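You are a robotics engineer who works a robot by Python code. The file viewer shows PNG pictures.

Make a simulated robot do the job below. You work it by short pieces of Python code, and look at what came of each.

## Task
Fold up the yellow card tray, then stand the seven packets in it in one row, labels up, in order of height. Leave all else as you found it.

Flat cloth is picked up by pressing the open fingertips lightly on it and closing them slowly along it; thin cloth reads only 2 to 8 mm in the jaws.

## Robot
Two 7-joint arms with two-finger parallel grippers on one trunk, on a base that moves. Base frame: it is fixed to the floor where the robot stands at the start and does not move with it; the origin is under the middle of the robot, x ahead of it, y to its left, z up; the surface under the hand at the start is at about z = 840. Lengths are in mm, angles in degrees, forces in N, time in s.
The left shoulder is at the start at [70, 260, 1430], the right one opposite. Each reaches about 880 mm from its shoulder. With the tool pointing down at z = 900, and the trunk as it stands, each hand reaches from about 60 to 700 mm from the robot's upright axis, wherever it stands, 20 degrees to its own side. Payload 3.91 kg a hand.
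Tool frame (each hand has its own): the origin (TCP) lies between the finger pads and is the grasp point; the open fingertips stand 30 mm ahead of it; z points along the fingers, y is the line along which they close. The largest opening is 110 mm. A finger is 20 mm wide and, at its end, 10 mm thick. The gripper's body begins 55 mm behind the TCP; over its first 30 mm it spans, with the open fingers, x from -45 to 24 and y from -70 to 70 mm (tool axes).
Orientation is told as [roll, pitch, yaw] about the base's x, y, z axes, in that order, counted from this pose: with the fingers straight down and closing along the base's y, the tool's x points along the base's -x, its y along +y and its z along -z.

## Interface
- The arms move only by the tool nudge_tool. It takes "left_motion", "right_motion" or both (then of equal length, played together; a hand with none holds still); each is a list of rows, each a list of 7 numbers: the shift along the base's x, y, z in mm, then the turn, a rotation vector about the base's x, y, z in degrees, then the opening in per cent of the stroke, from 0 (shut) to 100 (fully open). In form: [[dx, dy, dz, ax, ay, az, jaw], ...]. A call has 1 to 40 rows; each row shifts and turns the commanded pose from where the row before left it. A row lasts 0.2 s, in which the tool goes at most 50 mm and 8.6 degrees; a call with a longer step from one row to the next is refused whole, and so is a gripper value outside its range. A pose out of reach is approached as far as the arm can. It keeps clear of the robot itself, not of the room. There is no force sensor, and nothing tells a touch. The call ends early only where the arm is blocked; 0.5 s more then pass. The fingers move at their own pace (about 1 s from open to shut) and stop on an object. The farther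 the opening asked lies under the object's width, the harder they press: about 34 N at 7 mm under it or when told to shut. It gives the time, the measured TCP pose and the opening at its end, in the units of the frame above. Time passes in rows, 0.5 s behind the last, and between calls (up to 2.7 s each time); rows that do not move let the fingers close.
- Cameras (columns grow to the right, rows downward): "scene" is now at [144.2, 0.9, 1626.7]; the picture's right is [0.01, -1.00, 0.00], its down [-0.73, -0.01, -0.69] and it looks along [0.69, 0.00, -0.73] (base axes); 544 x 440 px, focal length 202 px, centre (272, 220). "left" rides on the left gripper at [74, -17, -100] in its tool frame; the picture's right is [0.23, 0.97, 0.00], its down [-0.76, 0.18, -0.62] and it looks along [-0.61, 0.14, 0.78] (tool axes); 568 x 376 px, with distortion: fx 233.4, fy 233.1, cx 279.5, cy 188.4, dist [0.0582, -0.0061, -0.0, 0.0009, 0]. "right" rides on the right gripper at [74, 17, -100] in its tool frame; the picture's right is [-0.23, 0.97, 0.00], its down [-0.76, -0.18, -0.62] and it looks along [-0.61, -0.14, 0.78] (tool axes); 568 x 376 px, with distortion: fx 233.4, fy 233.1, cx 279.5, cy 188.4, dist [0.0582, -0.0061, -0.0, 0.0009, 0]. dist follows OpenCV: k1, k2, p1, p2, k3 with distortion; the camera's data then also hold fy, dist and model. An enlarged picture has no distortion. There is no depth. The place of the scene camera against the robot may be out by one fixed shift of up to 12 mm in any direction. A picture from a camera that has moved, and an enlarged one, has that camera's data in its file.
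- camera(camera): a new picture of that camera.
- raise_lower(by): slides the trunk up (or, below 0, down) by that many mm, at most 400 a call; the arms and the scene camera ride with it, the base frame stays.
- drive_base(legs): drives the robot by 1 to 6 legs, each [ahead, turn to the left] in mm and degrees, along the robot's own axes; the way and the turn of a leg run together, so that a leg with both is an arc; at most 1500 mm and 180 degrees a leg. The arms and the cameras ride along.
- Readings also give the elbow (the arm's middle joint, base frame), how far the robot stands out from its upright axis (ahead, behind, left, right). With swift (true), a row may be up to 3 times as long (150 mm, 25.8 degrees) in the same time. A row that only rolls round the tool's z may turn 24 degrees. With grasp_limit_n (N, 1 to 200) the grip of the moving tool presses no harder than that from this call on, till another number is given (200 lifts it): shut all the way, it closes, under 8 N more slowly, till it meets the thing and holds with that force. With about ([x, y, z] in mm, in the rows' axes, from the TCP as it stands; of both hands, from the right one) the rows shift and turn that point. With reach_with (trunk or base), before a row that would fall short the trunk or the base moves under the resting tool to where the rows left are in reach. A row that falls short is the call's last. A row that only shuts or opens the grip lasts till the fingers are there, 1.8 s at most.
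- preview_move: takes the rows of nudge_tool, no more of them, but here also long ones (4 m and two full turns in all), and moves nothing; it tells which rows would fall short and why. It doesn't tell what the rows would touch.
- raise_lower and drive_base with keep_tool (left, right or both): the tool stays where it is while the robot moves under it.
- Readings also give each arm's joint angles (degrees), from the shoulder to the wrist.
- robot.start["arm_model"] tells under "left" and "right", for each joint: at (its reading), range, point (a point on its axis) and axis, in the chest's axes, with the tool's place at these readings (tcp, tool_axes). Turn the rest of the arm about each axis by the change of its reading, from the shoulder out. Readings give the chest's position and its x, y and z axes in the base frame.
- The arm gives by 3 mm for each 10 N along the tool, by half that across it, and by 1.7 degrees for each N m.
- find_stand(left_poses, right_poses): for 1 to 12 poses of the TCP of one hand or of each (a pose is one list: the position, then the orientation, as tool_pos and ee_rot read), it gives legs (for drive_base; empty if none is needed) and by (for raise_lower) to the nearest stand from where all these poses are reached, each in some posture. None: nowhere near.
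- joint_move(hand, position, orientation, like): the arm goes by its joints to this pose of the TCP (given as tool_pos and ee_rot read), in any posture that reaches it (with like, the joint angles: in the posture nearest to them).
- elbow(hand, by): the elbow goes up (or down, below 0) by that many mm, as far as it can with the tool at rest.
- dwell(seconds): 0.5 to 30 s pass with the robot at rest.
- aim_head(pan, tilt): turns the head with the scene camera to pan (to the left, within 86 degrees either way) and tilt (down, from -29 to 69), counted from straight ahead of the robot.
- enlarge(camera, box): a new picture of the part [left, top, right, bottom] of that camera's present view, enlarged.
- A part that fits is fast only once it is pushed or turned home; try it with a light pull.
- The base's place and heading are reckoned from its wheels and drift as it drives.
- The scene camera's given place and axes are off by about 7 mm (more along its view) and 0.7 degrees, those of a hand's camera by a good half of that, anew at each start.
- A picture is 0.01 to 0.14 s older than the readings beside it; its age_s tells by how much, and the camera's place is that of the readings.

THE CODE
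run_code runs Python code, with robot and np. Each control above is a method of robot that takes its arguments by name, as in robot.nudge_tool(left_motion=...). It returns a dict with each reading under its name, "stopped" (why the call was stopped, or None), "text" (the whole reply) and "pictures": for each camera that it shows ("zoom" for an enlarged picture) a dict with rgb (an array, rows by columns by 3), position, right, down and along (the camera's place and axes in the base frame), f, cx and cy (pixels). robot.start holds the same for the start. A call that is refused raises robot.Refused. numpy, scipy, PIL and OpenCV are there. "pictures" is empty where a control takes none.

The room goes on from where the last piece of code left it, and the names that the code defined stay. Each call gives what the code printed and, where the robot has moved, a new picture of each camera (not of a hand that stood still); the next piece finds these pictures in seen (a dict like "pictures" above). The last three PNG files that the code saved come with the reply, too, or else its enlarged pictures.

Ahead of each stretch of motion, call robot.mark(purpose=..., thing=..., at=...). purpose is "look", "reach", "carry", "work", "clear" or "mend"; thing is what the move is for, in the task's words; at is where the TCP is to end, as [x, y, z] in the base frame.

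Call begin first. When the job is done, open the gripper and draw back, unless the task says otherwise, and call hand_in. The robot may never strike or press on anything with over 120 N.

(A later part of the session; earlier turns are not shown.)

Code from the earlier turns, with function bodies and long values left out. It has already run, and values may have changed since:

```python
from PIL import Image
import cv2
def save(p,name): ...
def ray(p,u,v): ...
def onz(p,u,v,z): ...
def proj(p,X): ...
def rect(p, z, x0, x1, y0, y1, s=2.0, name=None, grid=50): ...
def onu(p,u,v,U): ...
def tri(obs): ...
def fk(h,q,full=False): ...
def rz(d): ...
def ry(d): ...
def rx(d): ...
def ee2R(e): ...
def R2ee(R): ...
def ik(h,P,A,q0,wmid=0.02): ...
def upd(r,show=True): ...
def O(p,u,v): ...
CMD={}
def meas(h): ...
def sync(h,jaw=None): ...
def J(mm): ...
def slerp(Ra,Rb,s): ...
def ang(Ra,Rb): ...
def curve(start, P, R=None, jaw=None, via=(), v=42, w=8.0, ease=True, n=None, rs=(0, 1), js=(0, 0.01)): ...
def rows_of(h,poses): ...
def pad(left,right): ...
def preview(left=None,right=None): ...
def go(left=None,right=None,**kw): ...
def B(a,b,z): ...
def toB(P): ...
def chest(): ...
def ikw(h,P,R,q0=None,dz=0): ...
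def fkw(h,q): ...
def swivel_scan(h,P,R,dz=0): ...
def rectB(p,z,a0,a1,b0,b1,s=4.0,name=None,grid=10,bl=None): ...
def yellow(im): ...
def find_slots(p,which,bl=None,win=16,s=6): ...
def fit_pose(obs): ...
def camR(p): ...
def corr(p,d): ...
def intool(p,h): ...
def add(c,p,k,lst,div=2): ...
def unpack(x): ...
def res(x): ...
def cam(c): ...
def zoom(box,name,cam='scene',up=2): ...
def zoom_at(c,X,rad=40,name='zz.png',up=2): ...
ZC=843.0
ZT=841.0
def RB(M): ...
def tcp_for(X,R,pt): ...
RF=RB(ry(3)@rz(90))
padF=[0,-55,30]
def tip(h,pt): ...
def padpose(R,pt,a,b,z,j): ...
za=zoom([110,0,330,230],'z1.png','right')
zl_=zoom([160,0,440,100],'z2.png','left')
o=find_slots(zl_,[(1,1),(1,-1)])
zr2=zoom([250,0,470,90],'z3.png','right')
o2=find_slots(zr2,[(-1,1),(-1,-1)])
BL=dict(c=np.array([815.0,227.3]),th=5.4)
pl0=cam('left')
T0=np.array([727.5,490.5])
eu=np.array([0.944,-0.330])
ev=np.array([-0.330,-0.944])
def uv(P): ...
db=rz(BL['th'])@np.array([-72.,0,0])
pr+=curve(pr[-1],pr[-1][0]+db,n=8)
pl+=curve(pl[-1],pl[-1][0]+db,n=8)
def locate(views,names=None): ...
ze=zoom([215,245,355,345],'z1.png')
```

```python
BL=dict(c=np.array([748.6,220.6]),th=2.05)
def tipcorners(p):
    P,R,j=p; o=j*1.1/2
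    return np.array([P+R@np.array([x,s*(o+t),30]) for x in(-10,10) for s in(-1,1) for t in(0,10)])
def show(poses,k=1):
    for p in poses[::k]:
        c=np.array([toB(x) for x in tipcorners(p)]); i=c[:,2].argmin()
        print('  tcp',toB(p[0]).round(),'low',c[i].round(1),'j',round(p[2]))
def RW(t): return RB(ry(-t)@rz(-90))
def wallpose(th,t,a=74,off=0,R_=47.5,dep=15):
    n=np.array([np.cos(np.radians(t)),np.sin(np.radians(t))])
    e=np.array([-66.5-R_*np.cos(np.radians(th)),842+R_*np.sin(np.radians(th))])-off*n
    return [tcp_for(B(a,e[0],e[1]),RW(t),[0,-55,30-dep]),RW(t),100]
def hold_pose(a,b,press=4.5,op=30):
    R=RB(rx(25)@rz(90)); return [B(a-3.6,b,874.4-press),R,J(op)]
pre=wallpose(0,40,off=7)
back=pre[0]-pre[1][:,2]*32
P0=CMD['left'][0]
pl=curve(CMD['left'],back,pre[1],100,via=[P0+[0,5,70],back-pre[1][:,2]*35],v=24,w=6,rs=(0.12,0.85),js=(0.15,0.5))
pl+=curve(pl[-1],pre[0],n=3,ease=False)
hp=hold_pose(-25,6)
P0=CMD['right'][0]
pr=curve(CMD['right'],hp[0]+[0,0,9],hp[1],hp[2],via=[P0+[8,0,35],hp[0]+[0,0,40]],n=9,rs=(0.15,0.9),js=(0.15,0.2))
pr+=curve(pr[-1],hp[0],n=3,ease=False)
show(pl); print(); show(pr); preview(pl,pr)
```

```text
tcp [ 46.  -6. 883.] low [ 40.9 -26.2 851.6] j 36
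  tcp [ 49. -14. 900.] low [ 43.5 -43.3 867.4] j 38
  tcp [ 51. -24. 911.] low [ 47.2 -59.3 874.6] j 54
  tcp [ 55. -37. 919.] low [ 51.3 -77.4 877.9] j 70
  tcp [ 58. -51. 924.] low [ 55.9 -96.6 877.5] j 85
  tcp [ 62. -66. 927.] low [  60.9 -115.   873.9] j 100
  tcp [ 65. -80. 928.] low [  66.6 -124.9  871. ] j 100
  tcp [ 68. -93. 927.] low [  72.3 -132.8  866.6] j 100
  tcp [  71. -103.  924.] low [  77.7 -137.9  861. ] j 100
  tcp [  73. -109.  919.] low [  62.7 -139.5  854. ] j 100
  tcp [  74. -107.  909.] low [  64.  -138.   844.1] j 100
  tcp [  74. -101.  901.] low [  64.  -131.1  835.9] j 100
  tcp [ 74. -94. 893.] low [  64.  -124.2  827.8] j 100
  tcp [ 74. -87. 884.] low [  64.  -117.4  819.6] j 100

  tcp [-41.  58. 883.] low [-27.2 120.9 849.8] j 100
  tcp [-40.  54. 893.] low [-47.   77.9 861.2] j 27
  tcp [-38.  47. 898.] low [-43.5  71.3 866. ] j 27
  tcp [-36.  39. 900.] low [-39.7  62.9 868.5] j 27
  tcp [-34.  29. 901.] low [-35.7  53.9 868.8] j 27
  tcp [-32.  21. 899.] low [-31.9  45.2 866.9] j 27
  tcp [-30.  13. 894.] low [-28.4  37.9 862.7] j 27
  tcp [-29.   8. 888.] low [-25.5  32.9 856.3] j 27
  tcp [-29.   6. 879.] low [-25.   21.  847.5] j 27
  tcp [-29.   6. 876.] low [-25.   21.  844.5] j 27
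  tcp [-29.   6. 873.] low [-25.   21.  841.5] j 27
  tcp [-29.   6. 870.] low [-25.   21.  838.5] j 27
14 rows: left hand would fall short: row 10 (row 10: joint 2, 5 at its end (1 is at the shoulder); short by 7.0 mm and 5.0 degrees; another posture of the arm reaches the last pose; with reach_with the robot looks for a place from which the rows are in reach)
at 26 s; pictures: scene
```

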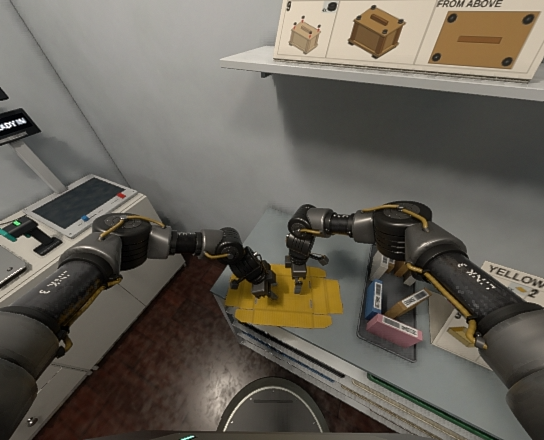

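```python
def RW(t,lean=0): return RB(ry(-t)@rx(-lean)@rz(-90))
def wallpose(th,t,a=74,off=0,R_=47.5,dep=15,lean=0):
    n=np.array([np.cos(np.radians(t)),np.sin(np.radians(t))])
    e=np.array([-66.5-R_*np.cos(np.radians(th)),842+R_*np.sin(np.radians(th))])-off*n
    return [tcp_for(B(a,e[0],e[1]),RW(t,lean),[0,-55,30-dep]),RW(t,lean),100]
for dz in(0,70):
  for t in(30,35,40):
    for lean in(0,15,25):
        p=wallpose(0,t,off=7,lean=lean); out=[]
        for P in(p[0],p[0]-p[1][:,2]*35):
            q,e,m=ikw('left',P,p[1],dz=dz); out.append((round(e,1),round(m),q.round().astype(int).tolist()))
        print(dz,t,lean,out)
```

```text
0 30 0 [(np.float64(0.1), 8, [72, -7, -128, 107, -76, -54, 120]), (np.float64(0.1), 6, [79, -15, -135, 114, -78, -49, 137])]
0 30 15 [(np.float64(0.1), 30, [30, 26, -76, 114, -32, -70, 17]), (np.float64(0.0), 24, [47, 24, -90, 120, -58, -70, 58])]
0 30 25 [(np.float64(0.0), 30, [21, 29, -64, 114, -26, -56, 0]), (np.float64(0.0), 23, [22, 32, -64, 121, -33, -59, 9])]
0 35 0 [(np.float64(0.1), 3, [73, -13, -135, 107, -81, -57, 134]), (np.float64(0.1), 0, [79, -22, -141, 115, -84, -51, 152])]
0 35 15 [(np.float64(0.1), 29, [36, 28, -94, 115, 4, -71, -3]), (np.float64(0.0), 21, [44, 29, -101, 123, -3, -76, 11])]
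0 35 25 [(np.float64(0.0), 29, [30, 32, -85, 115, -2, -56, -6]), (np.float64(0.0), 22, [20, 34, -72, 122, -8, -60, -10])]
0 40 0 [(np.float64(0.0), 22, [39, 17, -92, 112, -36, -93, 36]), (np.float64(0.0), 15, [34, 18, -87, 119, -34, -100, 28])]
0 40 15 [(np.float64(0.1), 29, [35, 25, -105, 115, 43, -69, -34]), (np.float64(0.1), 16, [70, 7, -131, 122, -47, -81, 90])]
0 40 25 [(np.float64(0.0), 28, [21, 32, -81, 116, 13, -54, -26]), (np.float64(0.0), 21, [14, 33, -72, 123, 12, -57, -33])]
70 30 0 [(np.float64(0.0), 37, [36, 16, -91, 98, -30, -78, 28]), (np.float64(0.1), 7, [61, -1, -121, 101, -77, -63, 108])]
70 30 15 [(np.float64(0.0), 42, [28, 25, -86, 102, -4, -60, -3]), (np.float64(0.1), 34, [23, 28, -79, 110, -4, -65, -9])]
70 30 25 [(np.float64(0.0), 43, [23, 29, -78, 101, -8, -46, -7]), (np.float64(0.0), 35, [14, 30, -65, 109, -14, -50, -12])]
70 35 0 [(np.float64(0.0), 35, [43, 16, -105, 100, -17, -80, 29]), (np.float64(0.0), 28, [39, 16, -96, 106, -36, -87, 39])]
70 35 15 [(np.float64(0.0), 41, [30, 25, -95, 103, 16, -60, -14]), (np.float64(0.1), 34, [16, 26, -80, 110, 23, -63, -36])]
70 35 25 [(np.float64(0.0), 42, [13, 27, -67, 102, 0, -45, -25]), (np.float64(0.0), 34, [13, 31, -70, 110, 1, -49, -24])]
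70 40 0 [(np.float64(0.0), 30, [50, 10, -117, 99, -30, -83, 54]), (np.float64(0.0), 25, [44, 13, -106, 106, -41, -90, 54])]
70 40 15 [(np.float64(0.0), 42, [22, 24, -91, 102, 33, -56, -35]), (np.float64(0.0), 35, [29, 26, -105, 109, 46, -62, -36])]
70 40 25 [(np.float64(0.0), 42, [18, 29, -82, 102, 15, -43, -27]), (np.float64(0.0), 34, [16, 32, -81, 110, 18, -46, -31])]
at 26 s; pictures: none, as the robot has not moved
```

```python
pre=wallpose(0,40,off=7,lean=25,a=78)
n40=rz(BL['th'])@np.array([np.sin(np.radians(40)),0,-np.cos(np.radians(40))])
back=pre[0]-n40*32
P0=CMD['left'][0]
pl=curve(CMD['left'],back,pre[1],100,via=[P0+[0,5,70],back-n40*35],v=24,w=6,rs=(0.12,0.85),js=(0.15,0.5))
pl+=curve(pl[-1],pre[0],n=3,ease=False)
show(pl)
arc=[wallpose(th,t,a=78,lean=25) for th,t in[(0,40),(8,37),(16,34),(26,29),(37,23),(48,18),(60,12),(72,6),(84,0)]]
show(arc)
rr=preview(pl+arc,pr)
if 'every row is in reach' in rr['text']:
    robot.mark(purpose='reach',thing='yellow card tray, near long wall',at=pre[0].tolist())
    r=go(pl,pr)
    za=zoom_at('left',[tip('left',[0,-55,20])],40,'z1.png')
    ze=zoom([215,245,355,345],'z2.png')
```

```text
tcp [ 46.  -6. 883.] low [ 41.  -26.1 851.4] j 36
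  tcp [ 49. -14. 901.] low [ 43.9 -43.9 867.8] j 39
  tcp [ 54. -26. 912.] low [ 48.  -62.4 875.6] j 57
  tcp [ 59. -41. 920.] low [ 53.1 -83.4 878.1] j 75
  tcp [ 64. -58. 925.] low [  58.6 -105.1  875.9] j 93
  tcp [ 70. -74. 927.] low [  64.5 -120.5  871.9] j 100
  tcp [ 75. -89. 926.] low [  70.2 -130.1  866.9] j 100
  tcp [  79. -101.  923.] low [  75.  -136.2  860.2] j 100
  tcp [  83. -108.  918.] low [  79.  -137.9  851.7] j 100
  tcp [  84. -107.  908.] low [  80.7 -136.1  841.9] j 100
  tcp [  84. -100.  900.] low [  80.7 -129.3  833.8] j 100
  tcp [ 84. -93. 891.] low [  80.7 -122.4  825.6] j 100
  tcp [ 84. -86. 883.] low [  80.7 -115.6  817.4] j 100
  tcp [ 84. -81. 888.] low [  80.7 -110.2  821.9] j 100
  tcp [ 84. -78. 893.] low [  80.7 -110.8  828.4] j 100
  tcp [ 84. -74. 897.] low [  80.7 -110.5  834.7] j 100
  tcp [ 84. -68. 901.] low [  80.7 -109.3  842.4] j 100
  tcp [ 84. -59. 905.] low [  80.7 -106.7  850.3] j 100
  tcp [ 84. -50. 907.] low [  80.7 -102.3  857.3] j 100
  tcp [ 84. -39. 908.] low [ 80.7 -96.3 863.6] j 100
  tcp [ 84. -28. 906.] low [ 80.7 -89.3 868.4] j 100
  tcp [ 84. -16. 903.] low [ 80.7 -71.5 871.4] j 100
22 rows: every row is in reach
t 29.3 stopped None
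  left [662.8 300.6 882.3] [  42.9  -19.1 -104.9] 110.0 [46, 30, -114, 115, 26, -55, -8]
  right [757.1 191.1 873.9] [  0.1 -25.2  91.9] 29.5 [63, 24, -98, 90, -47, -13, 59]
  chest [278.9, 213.8, 1361.3] [280.1, 213.4, 5.3]
  err left [ 3.1 -1.2 -1. ] [-0.2 -0.  -0.2]
  err right [ 1.5 -1.1  4. ] [ 0.2  0.1 -0.1]
at 29 s; pictures: scene, right, left, z1.png, z2.png
```

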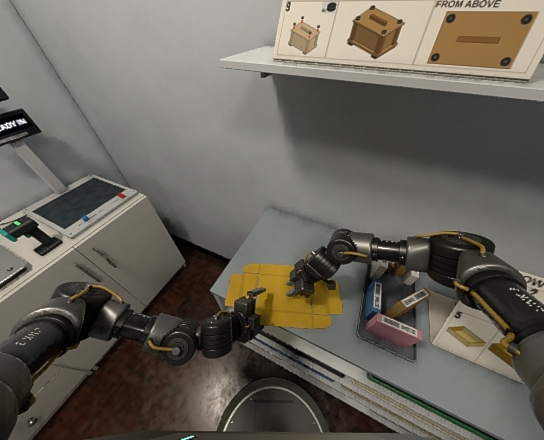

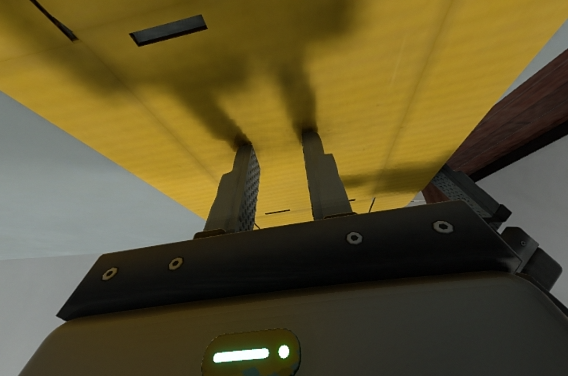

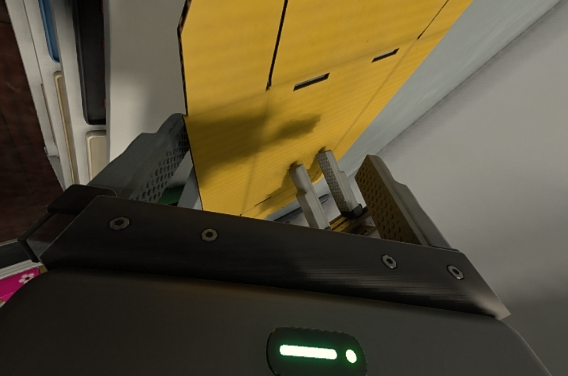

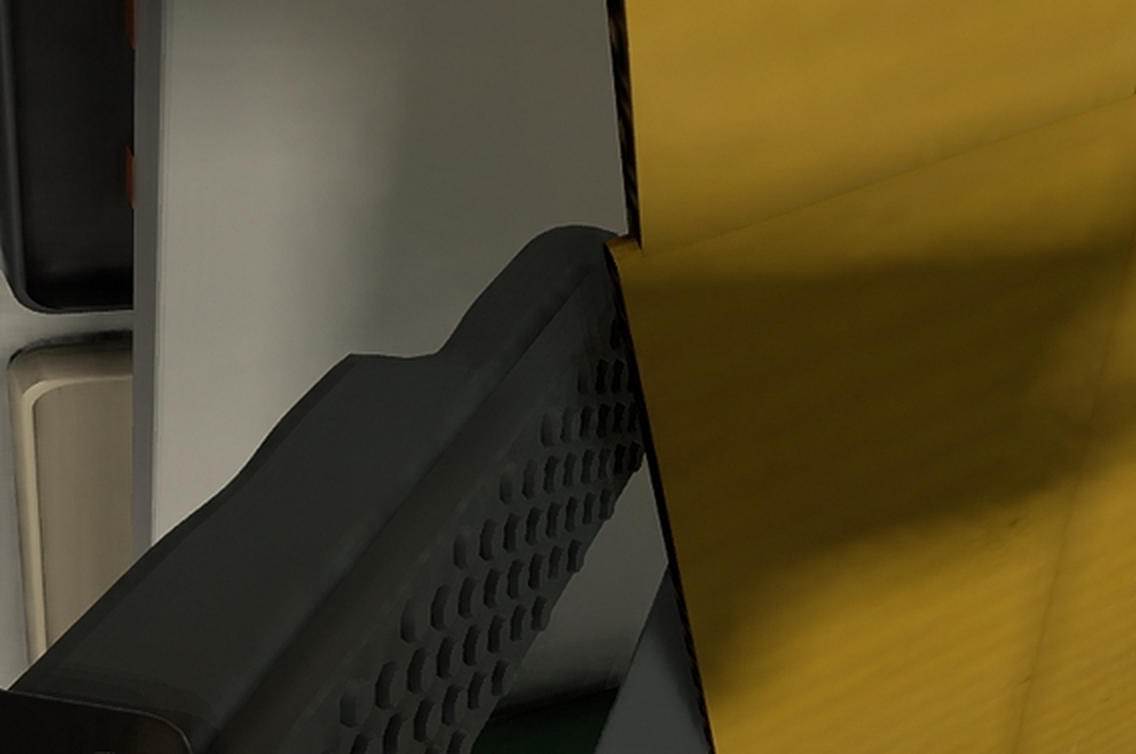

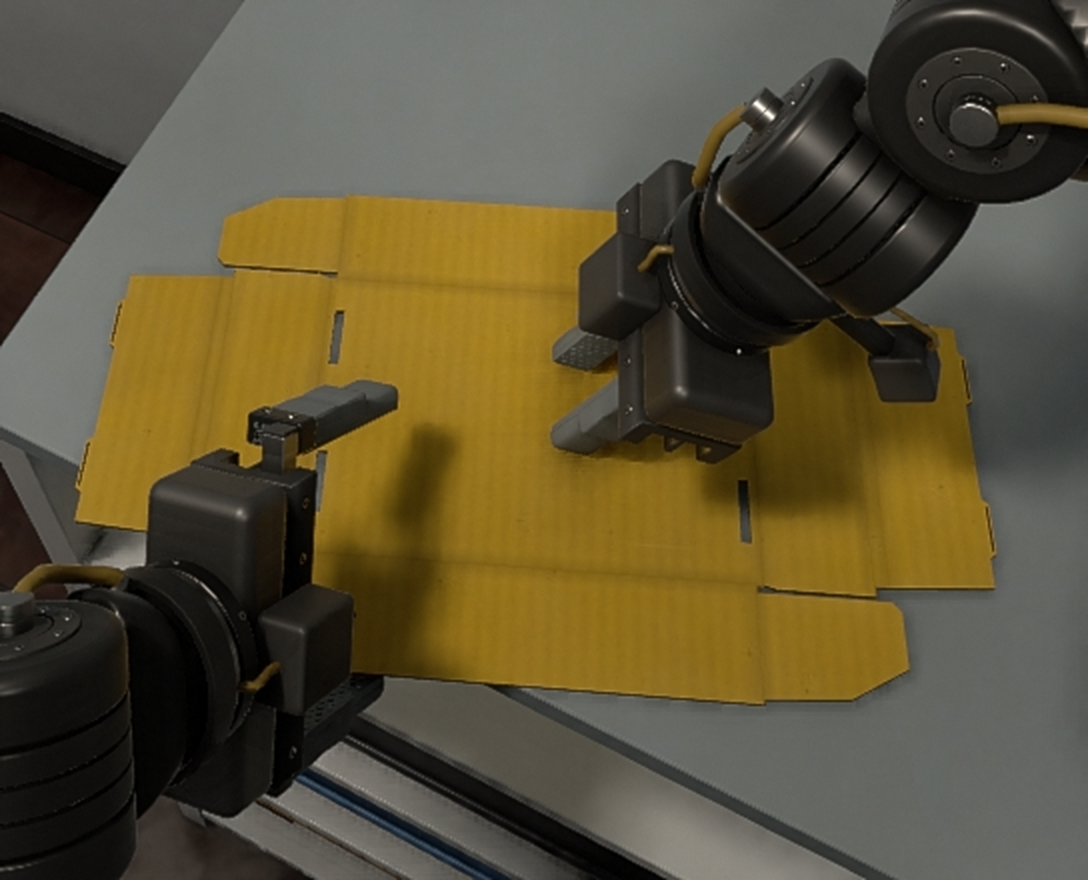

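```python
sync('left')
arc=[wallpose(th,t,a=78,lean=25,off=o) for th,t,o in[(0,40,1),(7,37,0),(16,34,0),(26,29,0),(37,23,0),(48,18,0),(60,12,0),(72,6,0),(84,0,0)]]
e=arc[-1][0]; eb=rz(BL['th'])[:,0]
arc+=[[e+eb*d,arc[-1][1],100] for d in(9,16,21)]
robot.mark(purpose='work',thing='yellow card tray, near long wall',at=arc[-1][0].tolist())
r=go(left=arc)
ze=zoom([215,245,355,345],'z2.png')
```

```text
t 32.1 stopped None
  left [746.4 304.  904.5] [ -0.9 -24.9 -87.7] 110.0 [68, 21, -98, 90, -51, -8, 59]
  right [760.5 193.5 872.8] [ -0.4 -25.4  91.8] 29.3 [64, 24, -99, 90, -46, -13, 60]
  chest [279.3, 213.9, 1359.4] [280.1, 213.5, 5.3]
  err left [-3.7 -1.   1.7] [ 0.1  0.8 -0.1]
  err right [4.9 1.3 2.9] [ 0.4 -0.3 -0.4]
at 32 s; pictures: scene, right, left, z2.png
```

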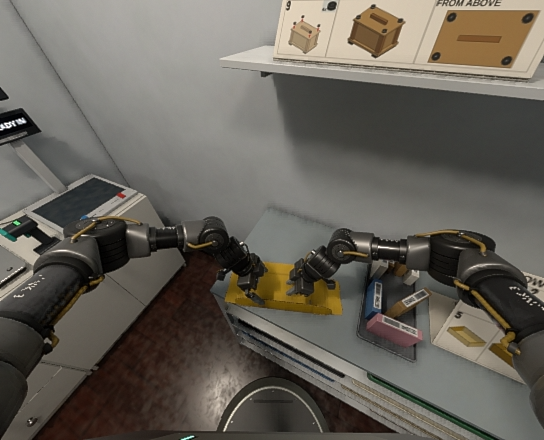

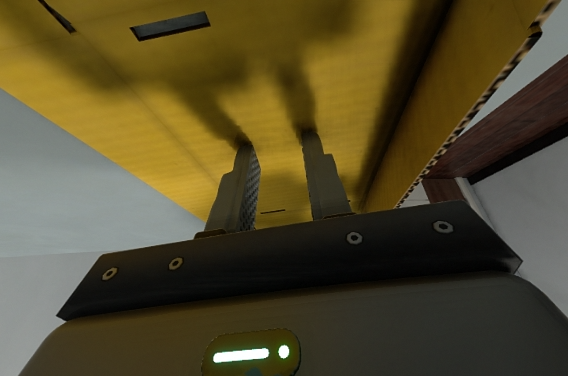

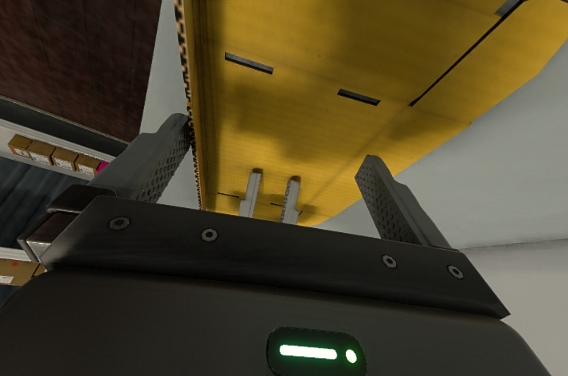

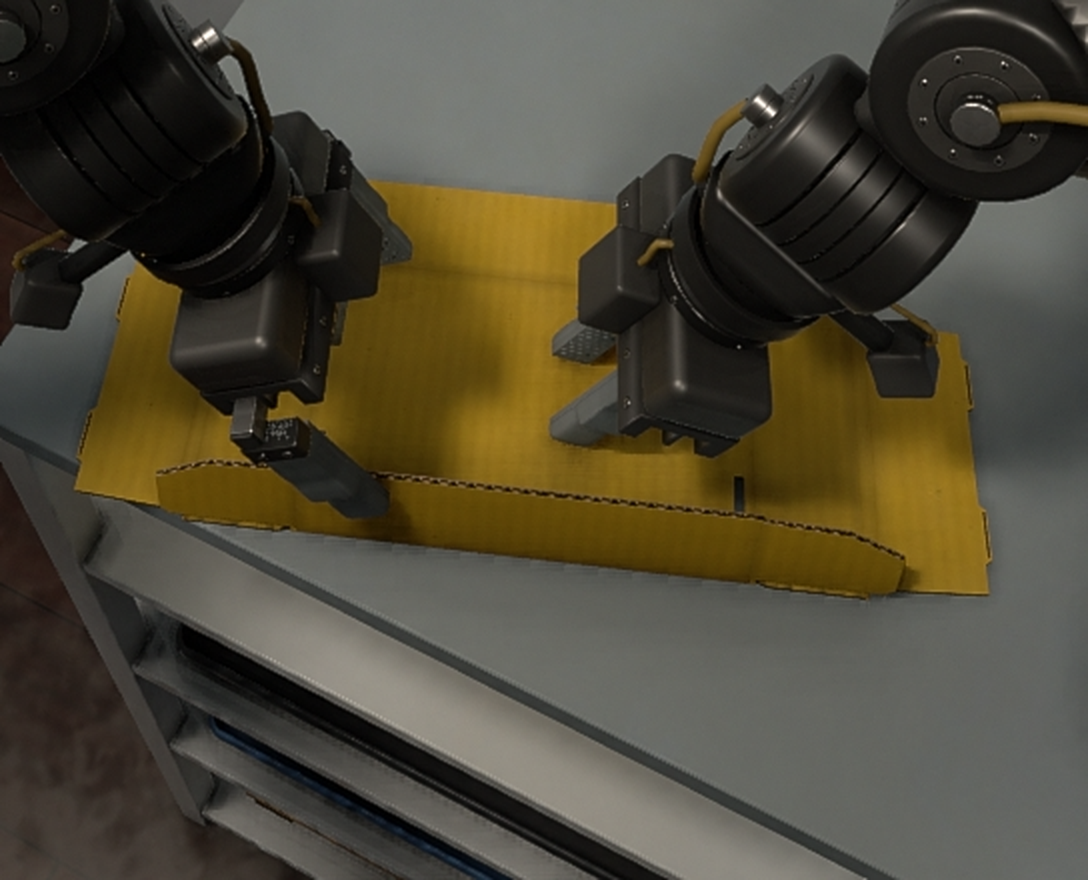

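```python
HB,HW=66.5,47.4
def wall_pt(sb,th,a,h):  # point on long wall, h from its crease
    t=np.radians(th); return np.array([a,sb*(HB+h*np.cos(t)),842+h*np.sin(t)])
def ear_pt(sa_,sb,th,ph,l,h):
    t=np.radians(th);f=np.radians(ph); n=np.array([0,-sb*np.sin(t),np.cos(t)])
    return wall_pt(sb,th,sa_*99.5,h)+l*(np.array([sa_,0,0])*np.cos(f)+n*np.sin(f))
def end_pts(sa_,an):
    p=np.array([102.3,842.]);out=[p];t=0
    for L,d in zip((48.7,6.2,46.1),an):
        t+=np.radians(d); p=p+L*np.array([np.cos(t),np.sin(t)]); out.append(p)
    return [np.array([sa_*q[0],q[1]]) for q in out]
FS=dict(wN=0,wF=0,eNL=0,eNR=0,eFL=0,eFR=0,L=(0,0,0),R=(0,0,0))
def model(F):
    Ls=[[(102.3*x,HB*y,ZC) for x,y in((1,1),(1,-1),(-1,-1),(-1,1),(1,1))]]
    for x in(1,-1):
        for y in(1,-1): Ls.append([(a*x,b*y,ZC) for a,b in((94,21),(98.6,21),(98.6,48.7),(94,48.7),(94,21))])
    for sb,k in((-1,'N'),(1,'F')):
        th=F['w'+k]; Ls.append([wall_pt(sb,th,a,h) for a,h in((99.5,0),(99.5,HW),(-99.5,HW),(-99.5,0))])
        for sa_,m in((1,'L'),(-1,'R')):
            Ls.append([ear_pt(sa_,sb,th,F['e'+k+m],l,h) for l,h in((0,3),(57.5,3),(61.8,7),(61.8,29.6),(37.2,42.9),(0,45.3))])
    for sa_,m in((1,'L'),(-1,'R')):
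        e=end_pts(sa_,F[m])
        for i,(w0,w1) in enumerate(((67.3,67.3),(63.5,63.5),(63.5,60.4))):
            Ls.append([(e[i][0],-w0,e[i][1]),(e[i+1][0],-w1,e[i+1][1]),(e[i+1][0],w1,e[i+1][1]),(e[i][0],w0,e[i][1])])
    return Ls
def overlay(p,F,name,up=2):
    im=cv2.resize(np.asarray(p['rgb']).astype(np.uint8),None,fx=up,fy=up,interpolation=cv2.INTER_CUBIC)
    for L in model(F):
        for u,v in zip(L[:-1],L[1:]):
            X=np.array([B(*(np.array(u)*(1-s)+np.array(v)*s)) for s in np.linspace(0,1,12)])
            zc_=(X-p['position'])@p['along']; off=np.linalg.norm(X-p['position'],axis=1)
            X=X[zc_>0.5*off]
            if len(X)>1: cv2.polylines(im,[np.round(proj(p,X)*up).astype(np.int32)],False,(255,0,255),1,cv2.LINE_AA)
    Image.fromarray(im).save(name)
def wall_angle(p,u,v,sb,div=2):
    o,d=ray(p,u/div,v/div); o=toB(o); dd=rz(-BL['th'])@d; d=np.array([dd[1],dd[0],dd[2]])
    c=np.array([sb*HB,842]); oo=o[1:]-c; A=d[1:]@d[1:]; Bq=2*oo@d[1:]; C=oo@oo-HW**2
    t=(-Bq-np.sqrt(max(Bq*Bq-4*A*C,0)))/2/A; q=oo+t*d[1:]
    return round(np.degrees(np.arctan2(q[1],sb*q[0])),1),round(o[0]+t*d[0])
def locate(views,it=2):
    ps=[(zoom_at(c,[B(96*sa_,34.7*sb_,ZC) for sa_,sb_ in which],30,'zz.png',1),which) for c,which in views]
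    for _ in range(it):
        obs=[]
        for p,which in ps: obs+=find_slots(p,which)
        if len(obs)<2: return None
        obs=[((o[0][0],np.sign(o[0][1])*96.3),o[1]) for o in obs]
        bl=fit_pose(obs); BL.update(bl)
    return bl
locate([('right',[(-1,1),(-1,-1)]),('left',[(1,1),(1,-1)])])
print([wall_angle(ze,u,v,-1) for u,v in((450,482),(700,512))])
pl0=cam('left'); pr0=cam('right')
print(wall_angle(pl0,184,60,-1,1),wall_angle(pr0,470,122,-1,1),toB(tip('left',[10,-55,30])))
```

```text
slot -1 1 [-94.9  34.2   6.   28.2]
   slot 1 1 [96.7 43.1  6.2 27.8]
   slot 1 -1 [100.2 -26.8   6.2  28. ]
  pose [752.3 223.2] -0.52 scale 0.998
   slot -1 1 [-95.9  34.7   5.   27.8]
   slot 1 1 [95.9 35.   5.  27.7]
   slot 1 -1 [ 96.3 -35.    5.   28. ]
  pose [752.3 223.2] -0.52 scale 0.998
[(np.float64(103.0), 31), (np.float64(101.6), -75)]
(np.float64(103.2), 123) (np.float64(100.2), -72) [ 74.82983143 -61.91983992 873.86527598]
at 32 s; pictures: zz.png
```

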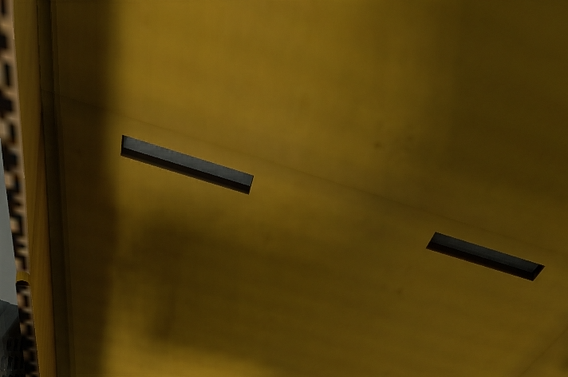

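```python
eb=rz(BL['th'])[:,0]
pr=curve(CMD['right'],CMD['right'][0]+[0,0,-4.5],n=2,ease=False)
e=CMD['left']; pl=[e]+[[e[0]+eb*d+[0,0,z],e[1],100] for d,z in((2,0.5),(7,1.5),(12,2),(16,2))]
robot.mark(purpose='work',thing='yellow card tray, near long wall',at=pl[-1][0].tolist())
r=go(pl,pr)
locate([('right',[(-1,1),(-1,-1)]),('left',[(1,1),(1,-1)])])
ze=zoom([215,245,355,345],'z2.png')
print(toB(tip('left',[10,-55,30])))
def edge_angle(p,sb,a_list,lo=40,hi=150,part='wall'):
    # darkest line = cut edge of the wall
    im=cv2.GaussianBlur(np.asarray(p['rgb']).astype(np.float32),(0,0),0.7); g=im[...,0]-im[...,2]
    ths=np.arange(lo,hi,0.5); sc=[]
    for th in ths:
        q=proj(p,np.array([B(*wall_pt(sb,th,a,HW)) for a in a_list])).astype(np.float32)
        sc.append(cv2.remap(g,q[None,:,0]-0.5,q[None,:,1]-0.5,cv2.INTER_LINEAR).mean())
    sc=np.array(sc); k=6; rid=np.minimum(sc[:-2*k],sc[2*k:])-sc[k:-k]; i=rid.argmax(); return ths[k+i],round(float(rid[i]),1)
print(edge_angle(ze,-1,np.linspace(-95,30,60)))
```

```text
t 33.4 stopped None
  left [762.9 304.1 904.8] [ -0.6 -24.8 -87.9] 110.0 [68, 20, -98, 87, -51, -6, 57]
  right [760.5 193.4 872.7] [ -0.2 -25.5  91.8] 29.7 [64, 24, -99, 90, -45, -12, 60]
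  chest [278.4, 214.3, 1360.5] [280.1, 213.4, 5.3]
  err left [-3.2 -0.8 -0. ] [ 0.2  0.6 -0.2]
  err right [4.9 1.2 7.3] [ 0.5 -0.2 -0.3]
   slot -1 1 [-98.2  33.7   5.   27.8]
   slot 1 1 [96.8 33.9  5.  27.5]
  pose [751.4 222.5] -0.56 scale 1.013
   slot -1 1 [-97.5  34.6   5.   27.8]
   slot 1 1 [97.5 34.6  5.  27.3]
  pose [751.3 222.5] -0.55 scale 1.013
[ 75.89685967 -44.30131855 873.89648078]
(np.float64(131.0), 8.8)
at 33 s; pictures: scene, left, zz.png, z2.png
```

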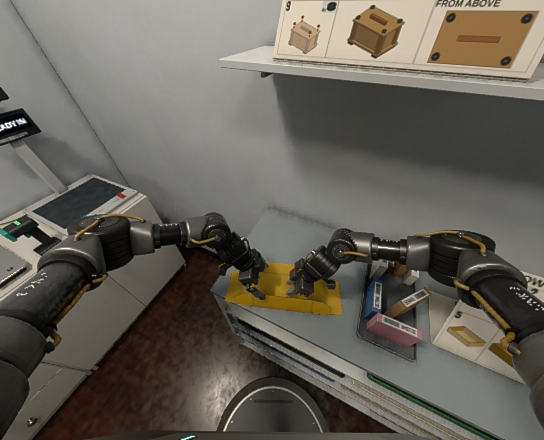

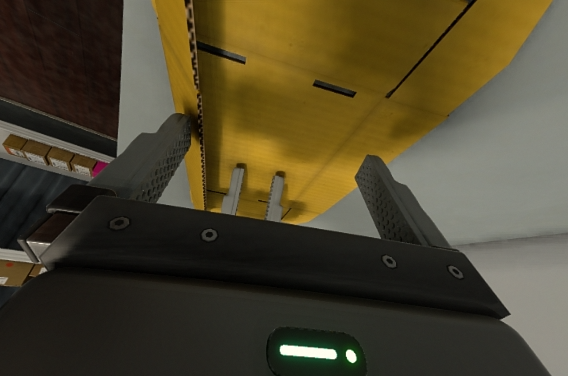

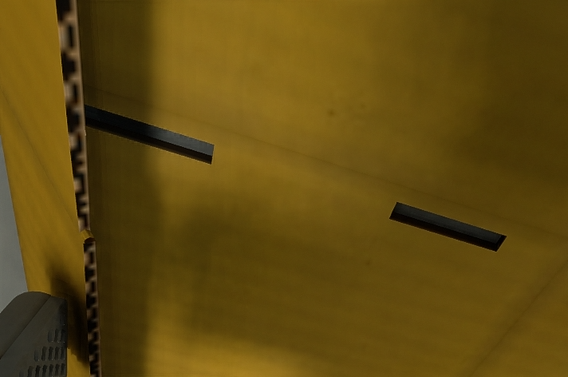

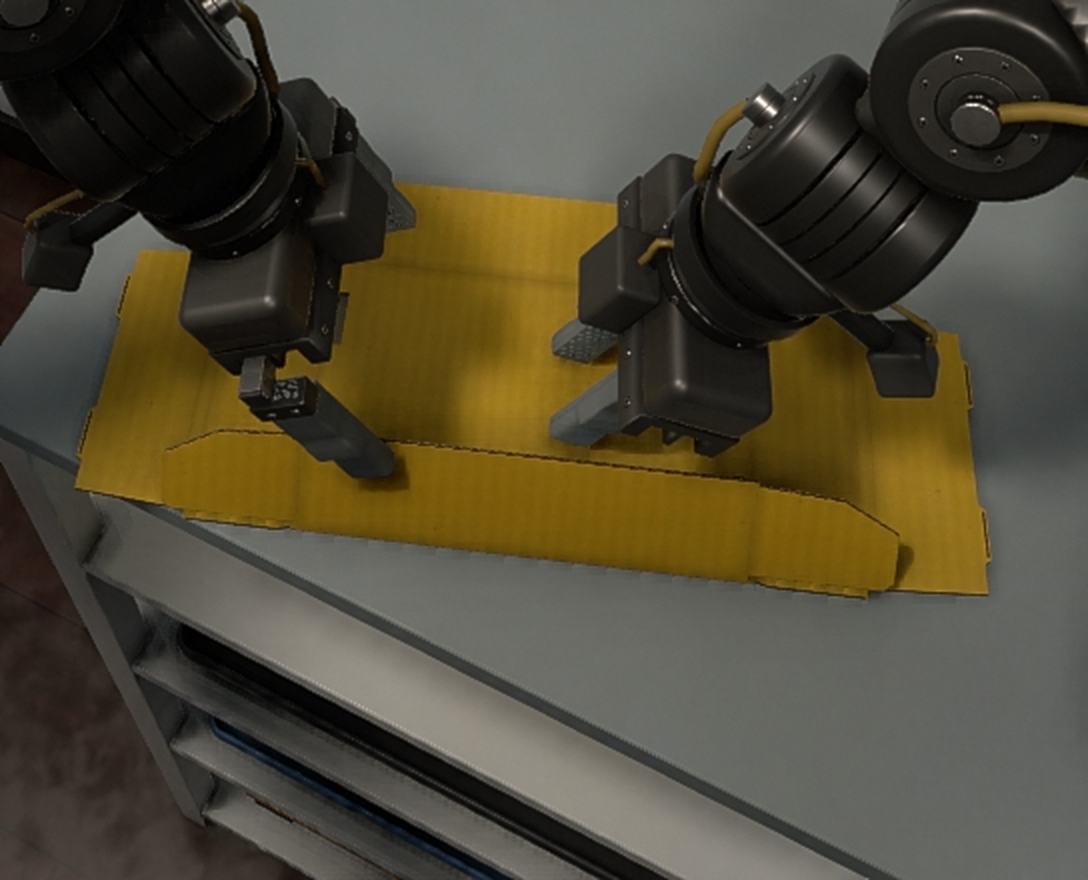

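```python
RP=RB(rz(-90))
Pp=B(68,-66.5,882)
robot.mark(purpose='reach',thing='yellow card tray, near long wall',at=Pp.tolist())
pl=curve(CMD['left'],Pp,RP,J(80),via=[B(80,-55,904)],v=14,w=5,js=(0.5,0.8))
r=go(pl)
ze=zoom([215,245,355,345],'z2.png')
locate([('right',[(-1,1),(-1,-1)]),('left',[(1,1),(1,-1)])])
print(edge_angle(ze,-1,np.linspace(-95,30,60)))
FS['wN']=edge_angle(ze,-1,np.linspace(-95,30,60))[0]
overlay(ze,FS,'z2.png'); overlay(cam('left'),FS,'z1.png'); overlay(cam('right'),FS,'z3.png')
```

```text
t 36.1 stopped None
  left [684.3 290.4 883.1] [  0.    0.2 -90.5] 80.1 [70, 4, -108, 92, -72, -20, 82]
  right [760.5 193.4 872.7] [ -0.2 -25.5  91.8] 29.7 [64, 24, -99, 90, -45, -12, 60]
  chest [278.4, 213.7, 1359.7] [280.1, 213.4, 5.3]
  err left [-1.2 -0.7  1.1] [ 0.2 -0.   0. ]
  err right [4.9 1.2 7.3] [ 0.5 -0.2 -0.3]
   slot -1 1 [-97.5  34.7   5.   28. ]
   slot 1 1 [97.5 35.1  4.8 27.3]
   slot 1 -1 [ 97.7 -34.1   5.   27.8]
  pose [751.5 223. ] -0.83 scale 1.011
   slot -1 1 [-97.9  35.    5.2  27.8]
   slot 1 1 [97.1 34.4  4.8 27.3]
   slot 1 -1 [ 97.  -34.8   5.   27.7]
  pose [751.5 223. ] -0.8 scale 1.011
(np.float64(75.5), 7.9)
at 36 s; pictures: scene, left, z2.png, z1.png, z3.png
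```

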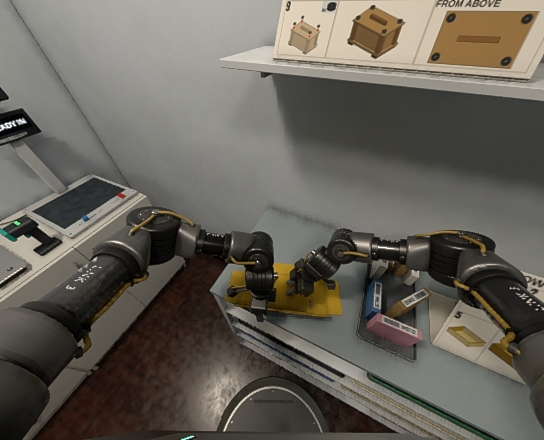

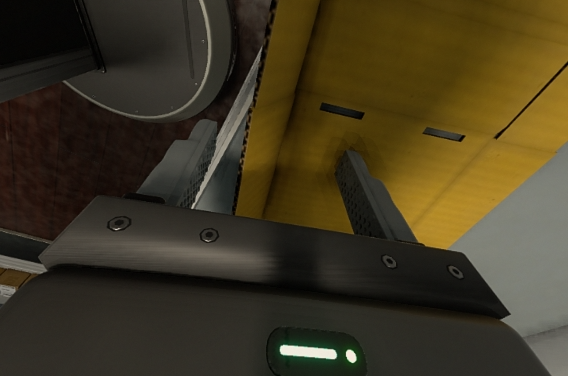

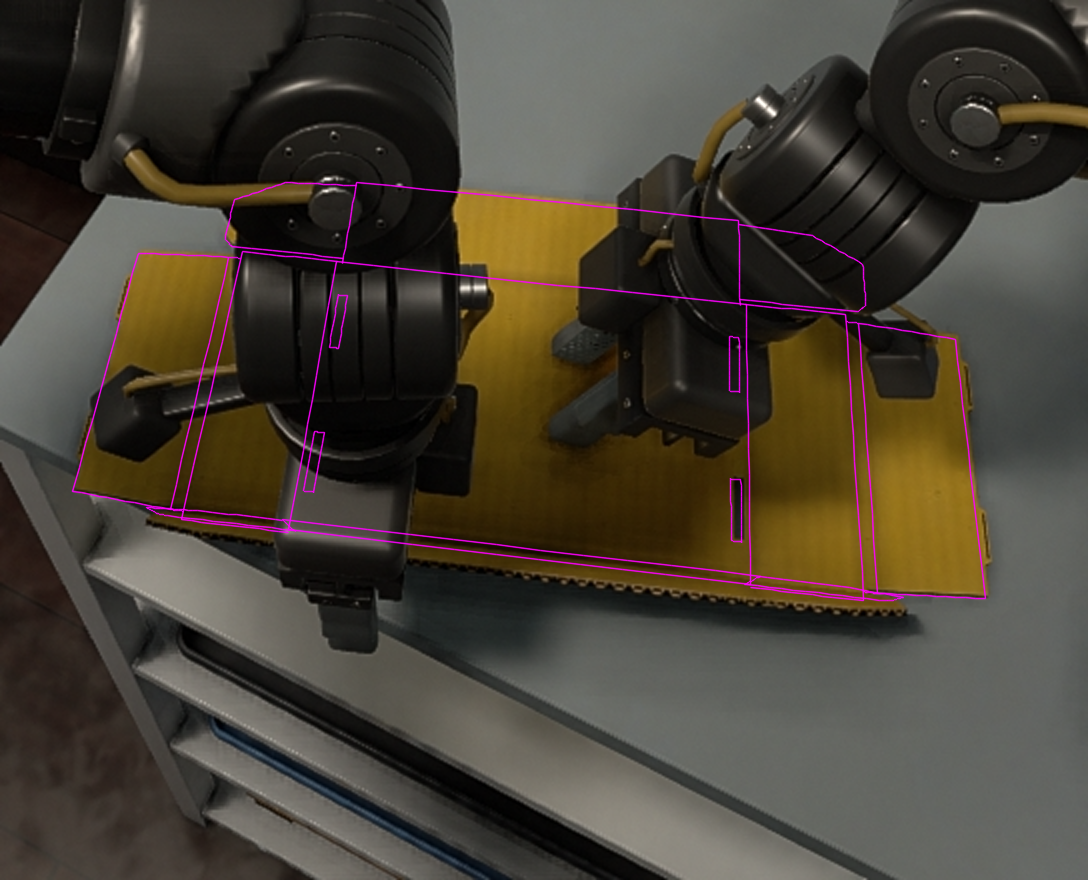

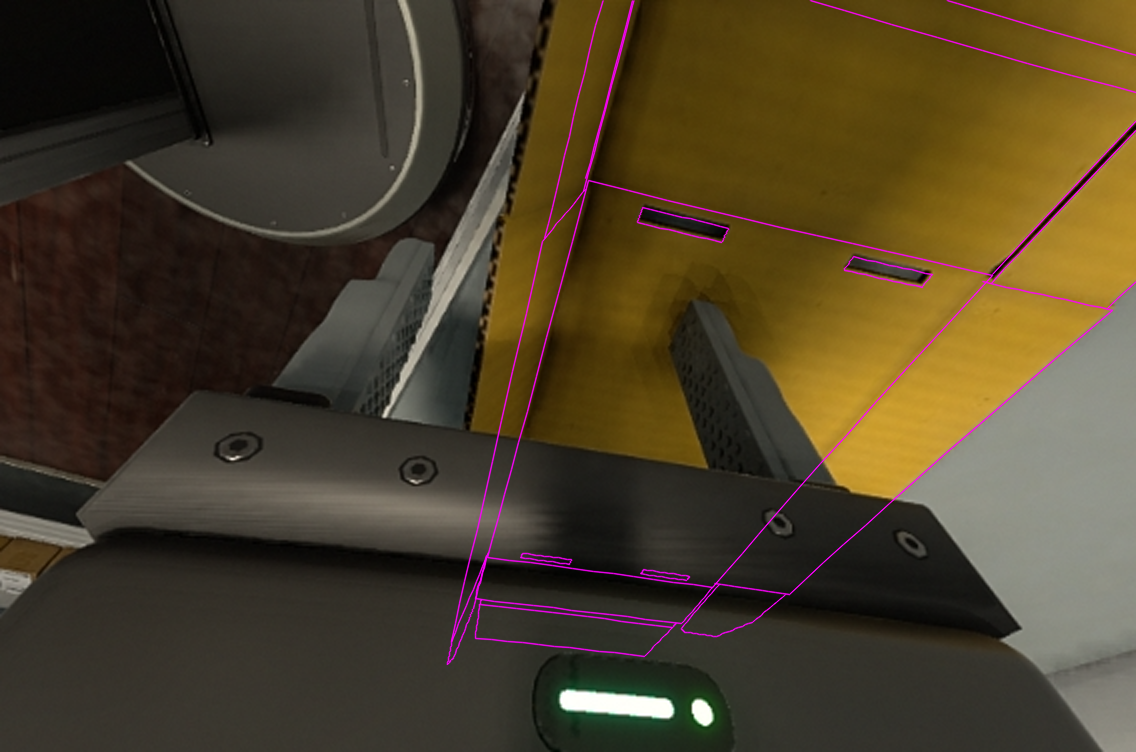

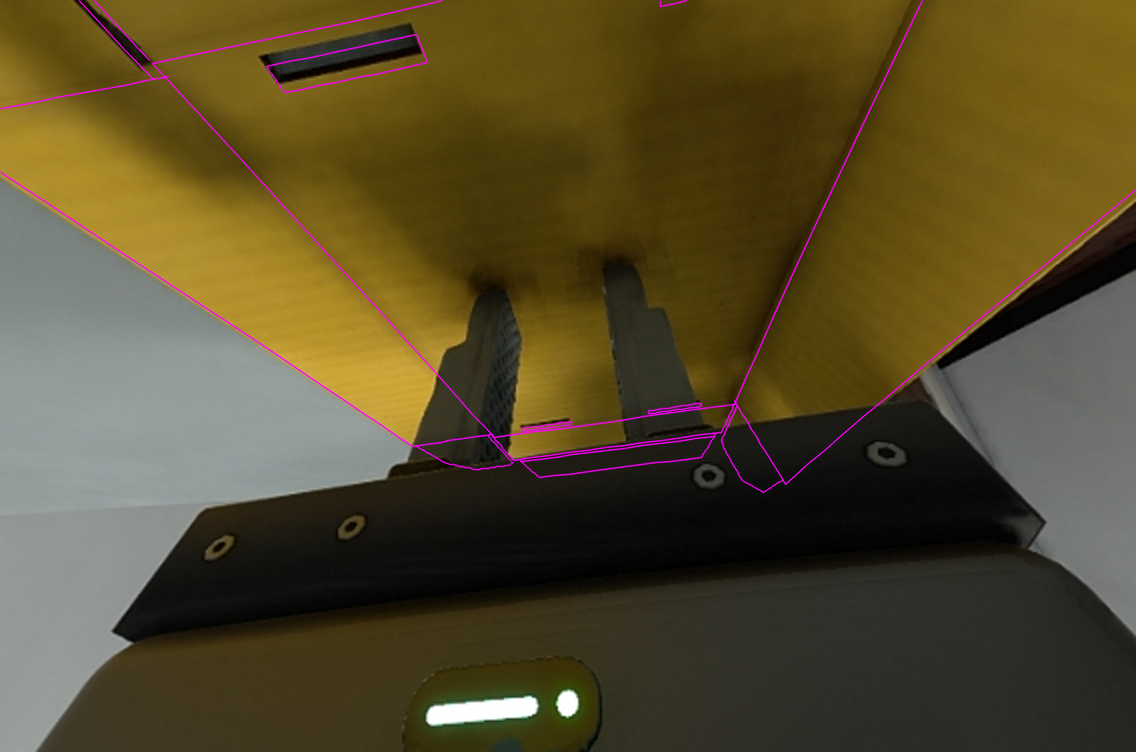

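```python
print(edge_angle(ze,-1,np.linspace(-95,30,60),30,72),[wall_angle(ze,u,v,-1) for u,v in((500,573),(700,596))],[wall_angle(cam('left'),u,v,-1) for u,v in((530,80),(485,325))])
```

```text
(np.float64(56.0), 0.4) [(np.float64(62.7), 6), (np.float64(63.1), -76)] [(np.float64(65.1), 127), (np.float64(63.8), 74)]
at 36 s; pictures: none, as the robot has not moved
```

```python
def tippose(R,op,a,b,z): return [tcp_for(B(a,b,z),R,[0,-op/2,30]),R,J(op)]
def circ(th,r=37): return (-66.5-r*np.cos(np.radians(th))-1.1*np.sin(np.radians(th)),842+r*np.sin(np.radians(th))-1.1*np.cos(np.radians(th)))
pl=[tippose(RP,80,68,b,z) for b,z in[(-100,860),(-88,870),(-76,877)]+[circ(t) for t in(95,110,124,136,146,154,159)]]
pr=[[CMD['right'][0],CMD['right'][1],J(12)]]
robot.mark(purpose='work',thing='yellow card tray, near long wall',at=pl[-1][0].tolist())
r=go(pl,pr)
ze=zoom([215,245,355,345],'z2.png')
locate([('right',[(-1,1)]),('left',[(1,1)])])
t_=toB(tip('left',[0,-40,30])); print(t_,180-np.degrees(np.arctan2(t_[2]-843,t_[1]+66.5)))
FS['wN']=155; overlay(ze,FS,'z2.png'); overlay(cam('left'),FS,'z1.png'); overlay(cam('right'),FS,'z3.png')
```

```text
t 38.6 stopped None
  left [756.7 289.8 891.9] [ -1.5   0.2 -90.7] 81.2 [76, 0, -111, 76, -67, -7, 70]
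  right [758.2 192.4 874.9] [ -0.4 -25.4  92.3] 12.6 [64, 24, -99, 90, -45, -12, 59]
  chest [276.2, 213.7, 1359.5] [280.1, 213.4, 5.3]
  err left [-3.4 -1.3  5.6] [ 0.2  1.5 -0.2]
  err right [2.6 0.2 9.5] [ 0.4 -0.3  0.1]
   slot -1 1 [-96.6  36.8   5.   28. ]
   slot 1 1 [97.1 35.   4.8 27.7]
  pose [752.7 222.9] -0.28 scale 1.006
   slot -1 1 [-96.8  34.7   5.   28.2]
   slot 1 1 [96.9 34.7  5.  27.7]
  pose [752.7 222.9] -0.28 scale 1.006
[ 67.27025403 -37.05292904 862.95753451] 145.87283394003438
at 40 s; pictures: scene, right, left, z2.png, z1.png, z3.png
```

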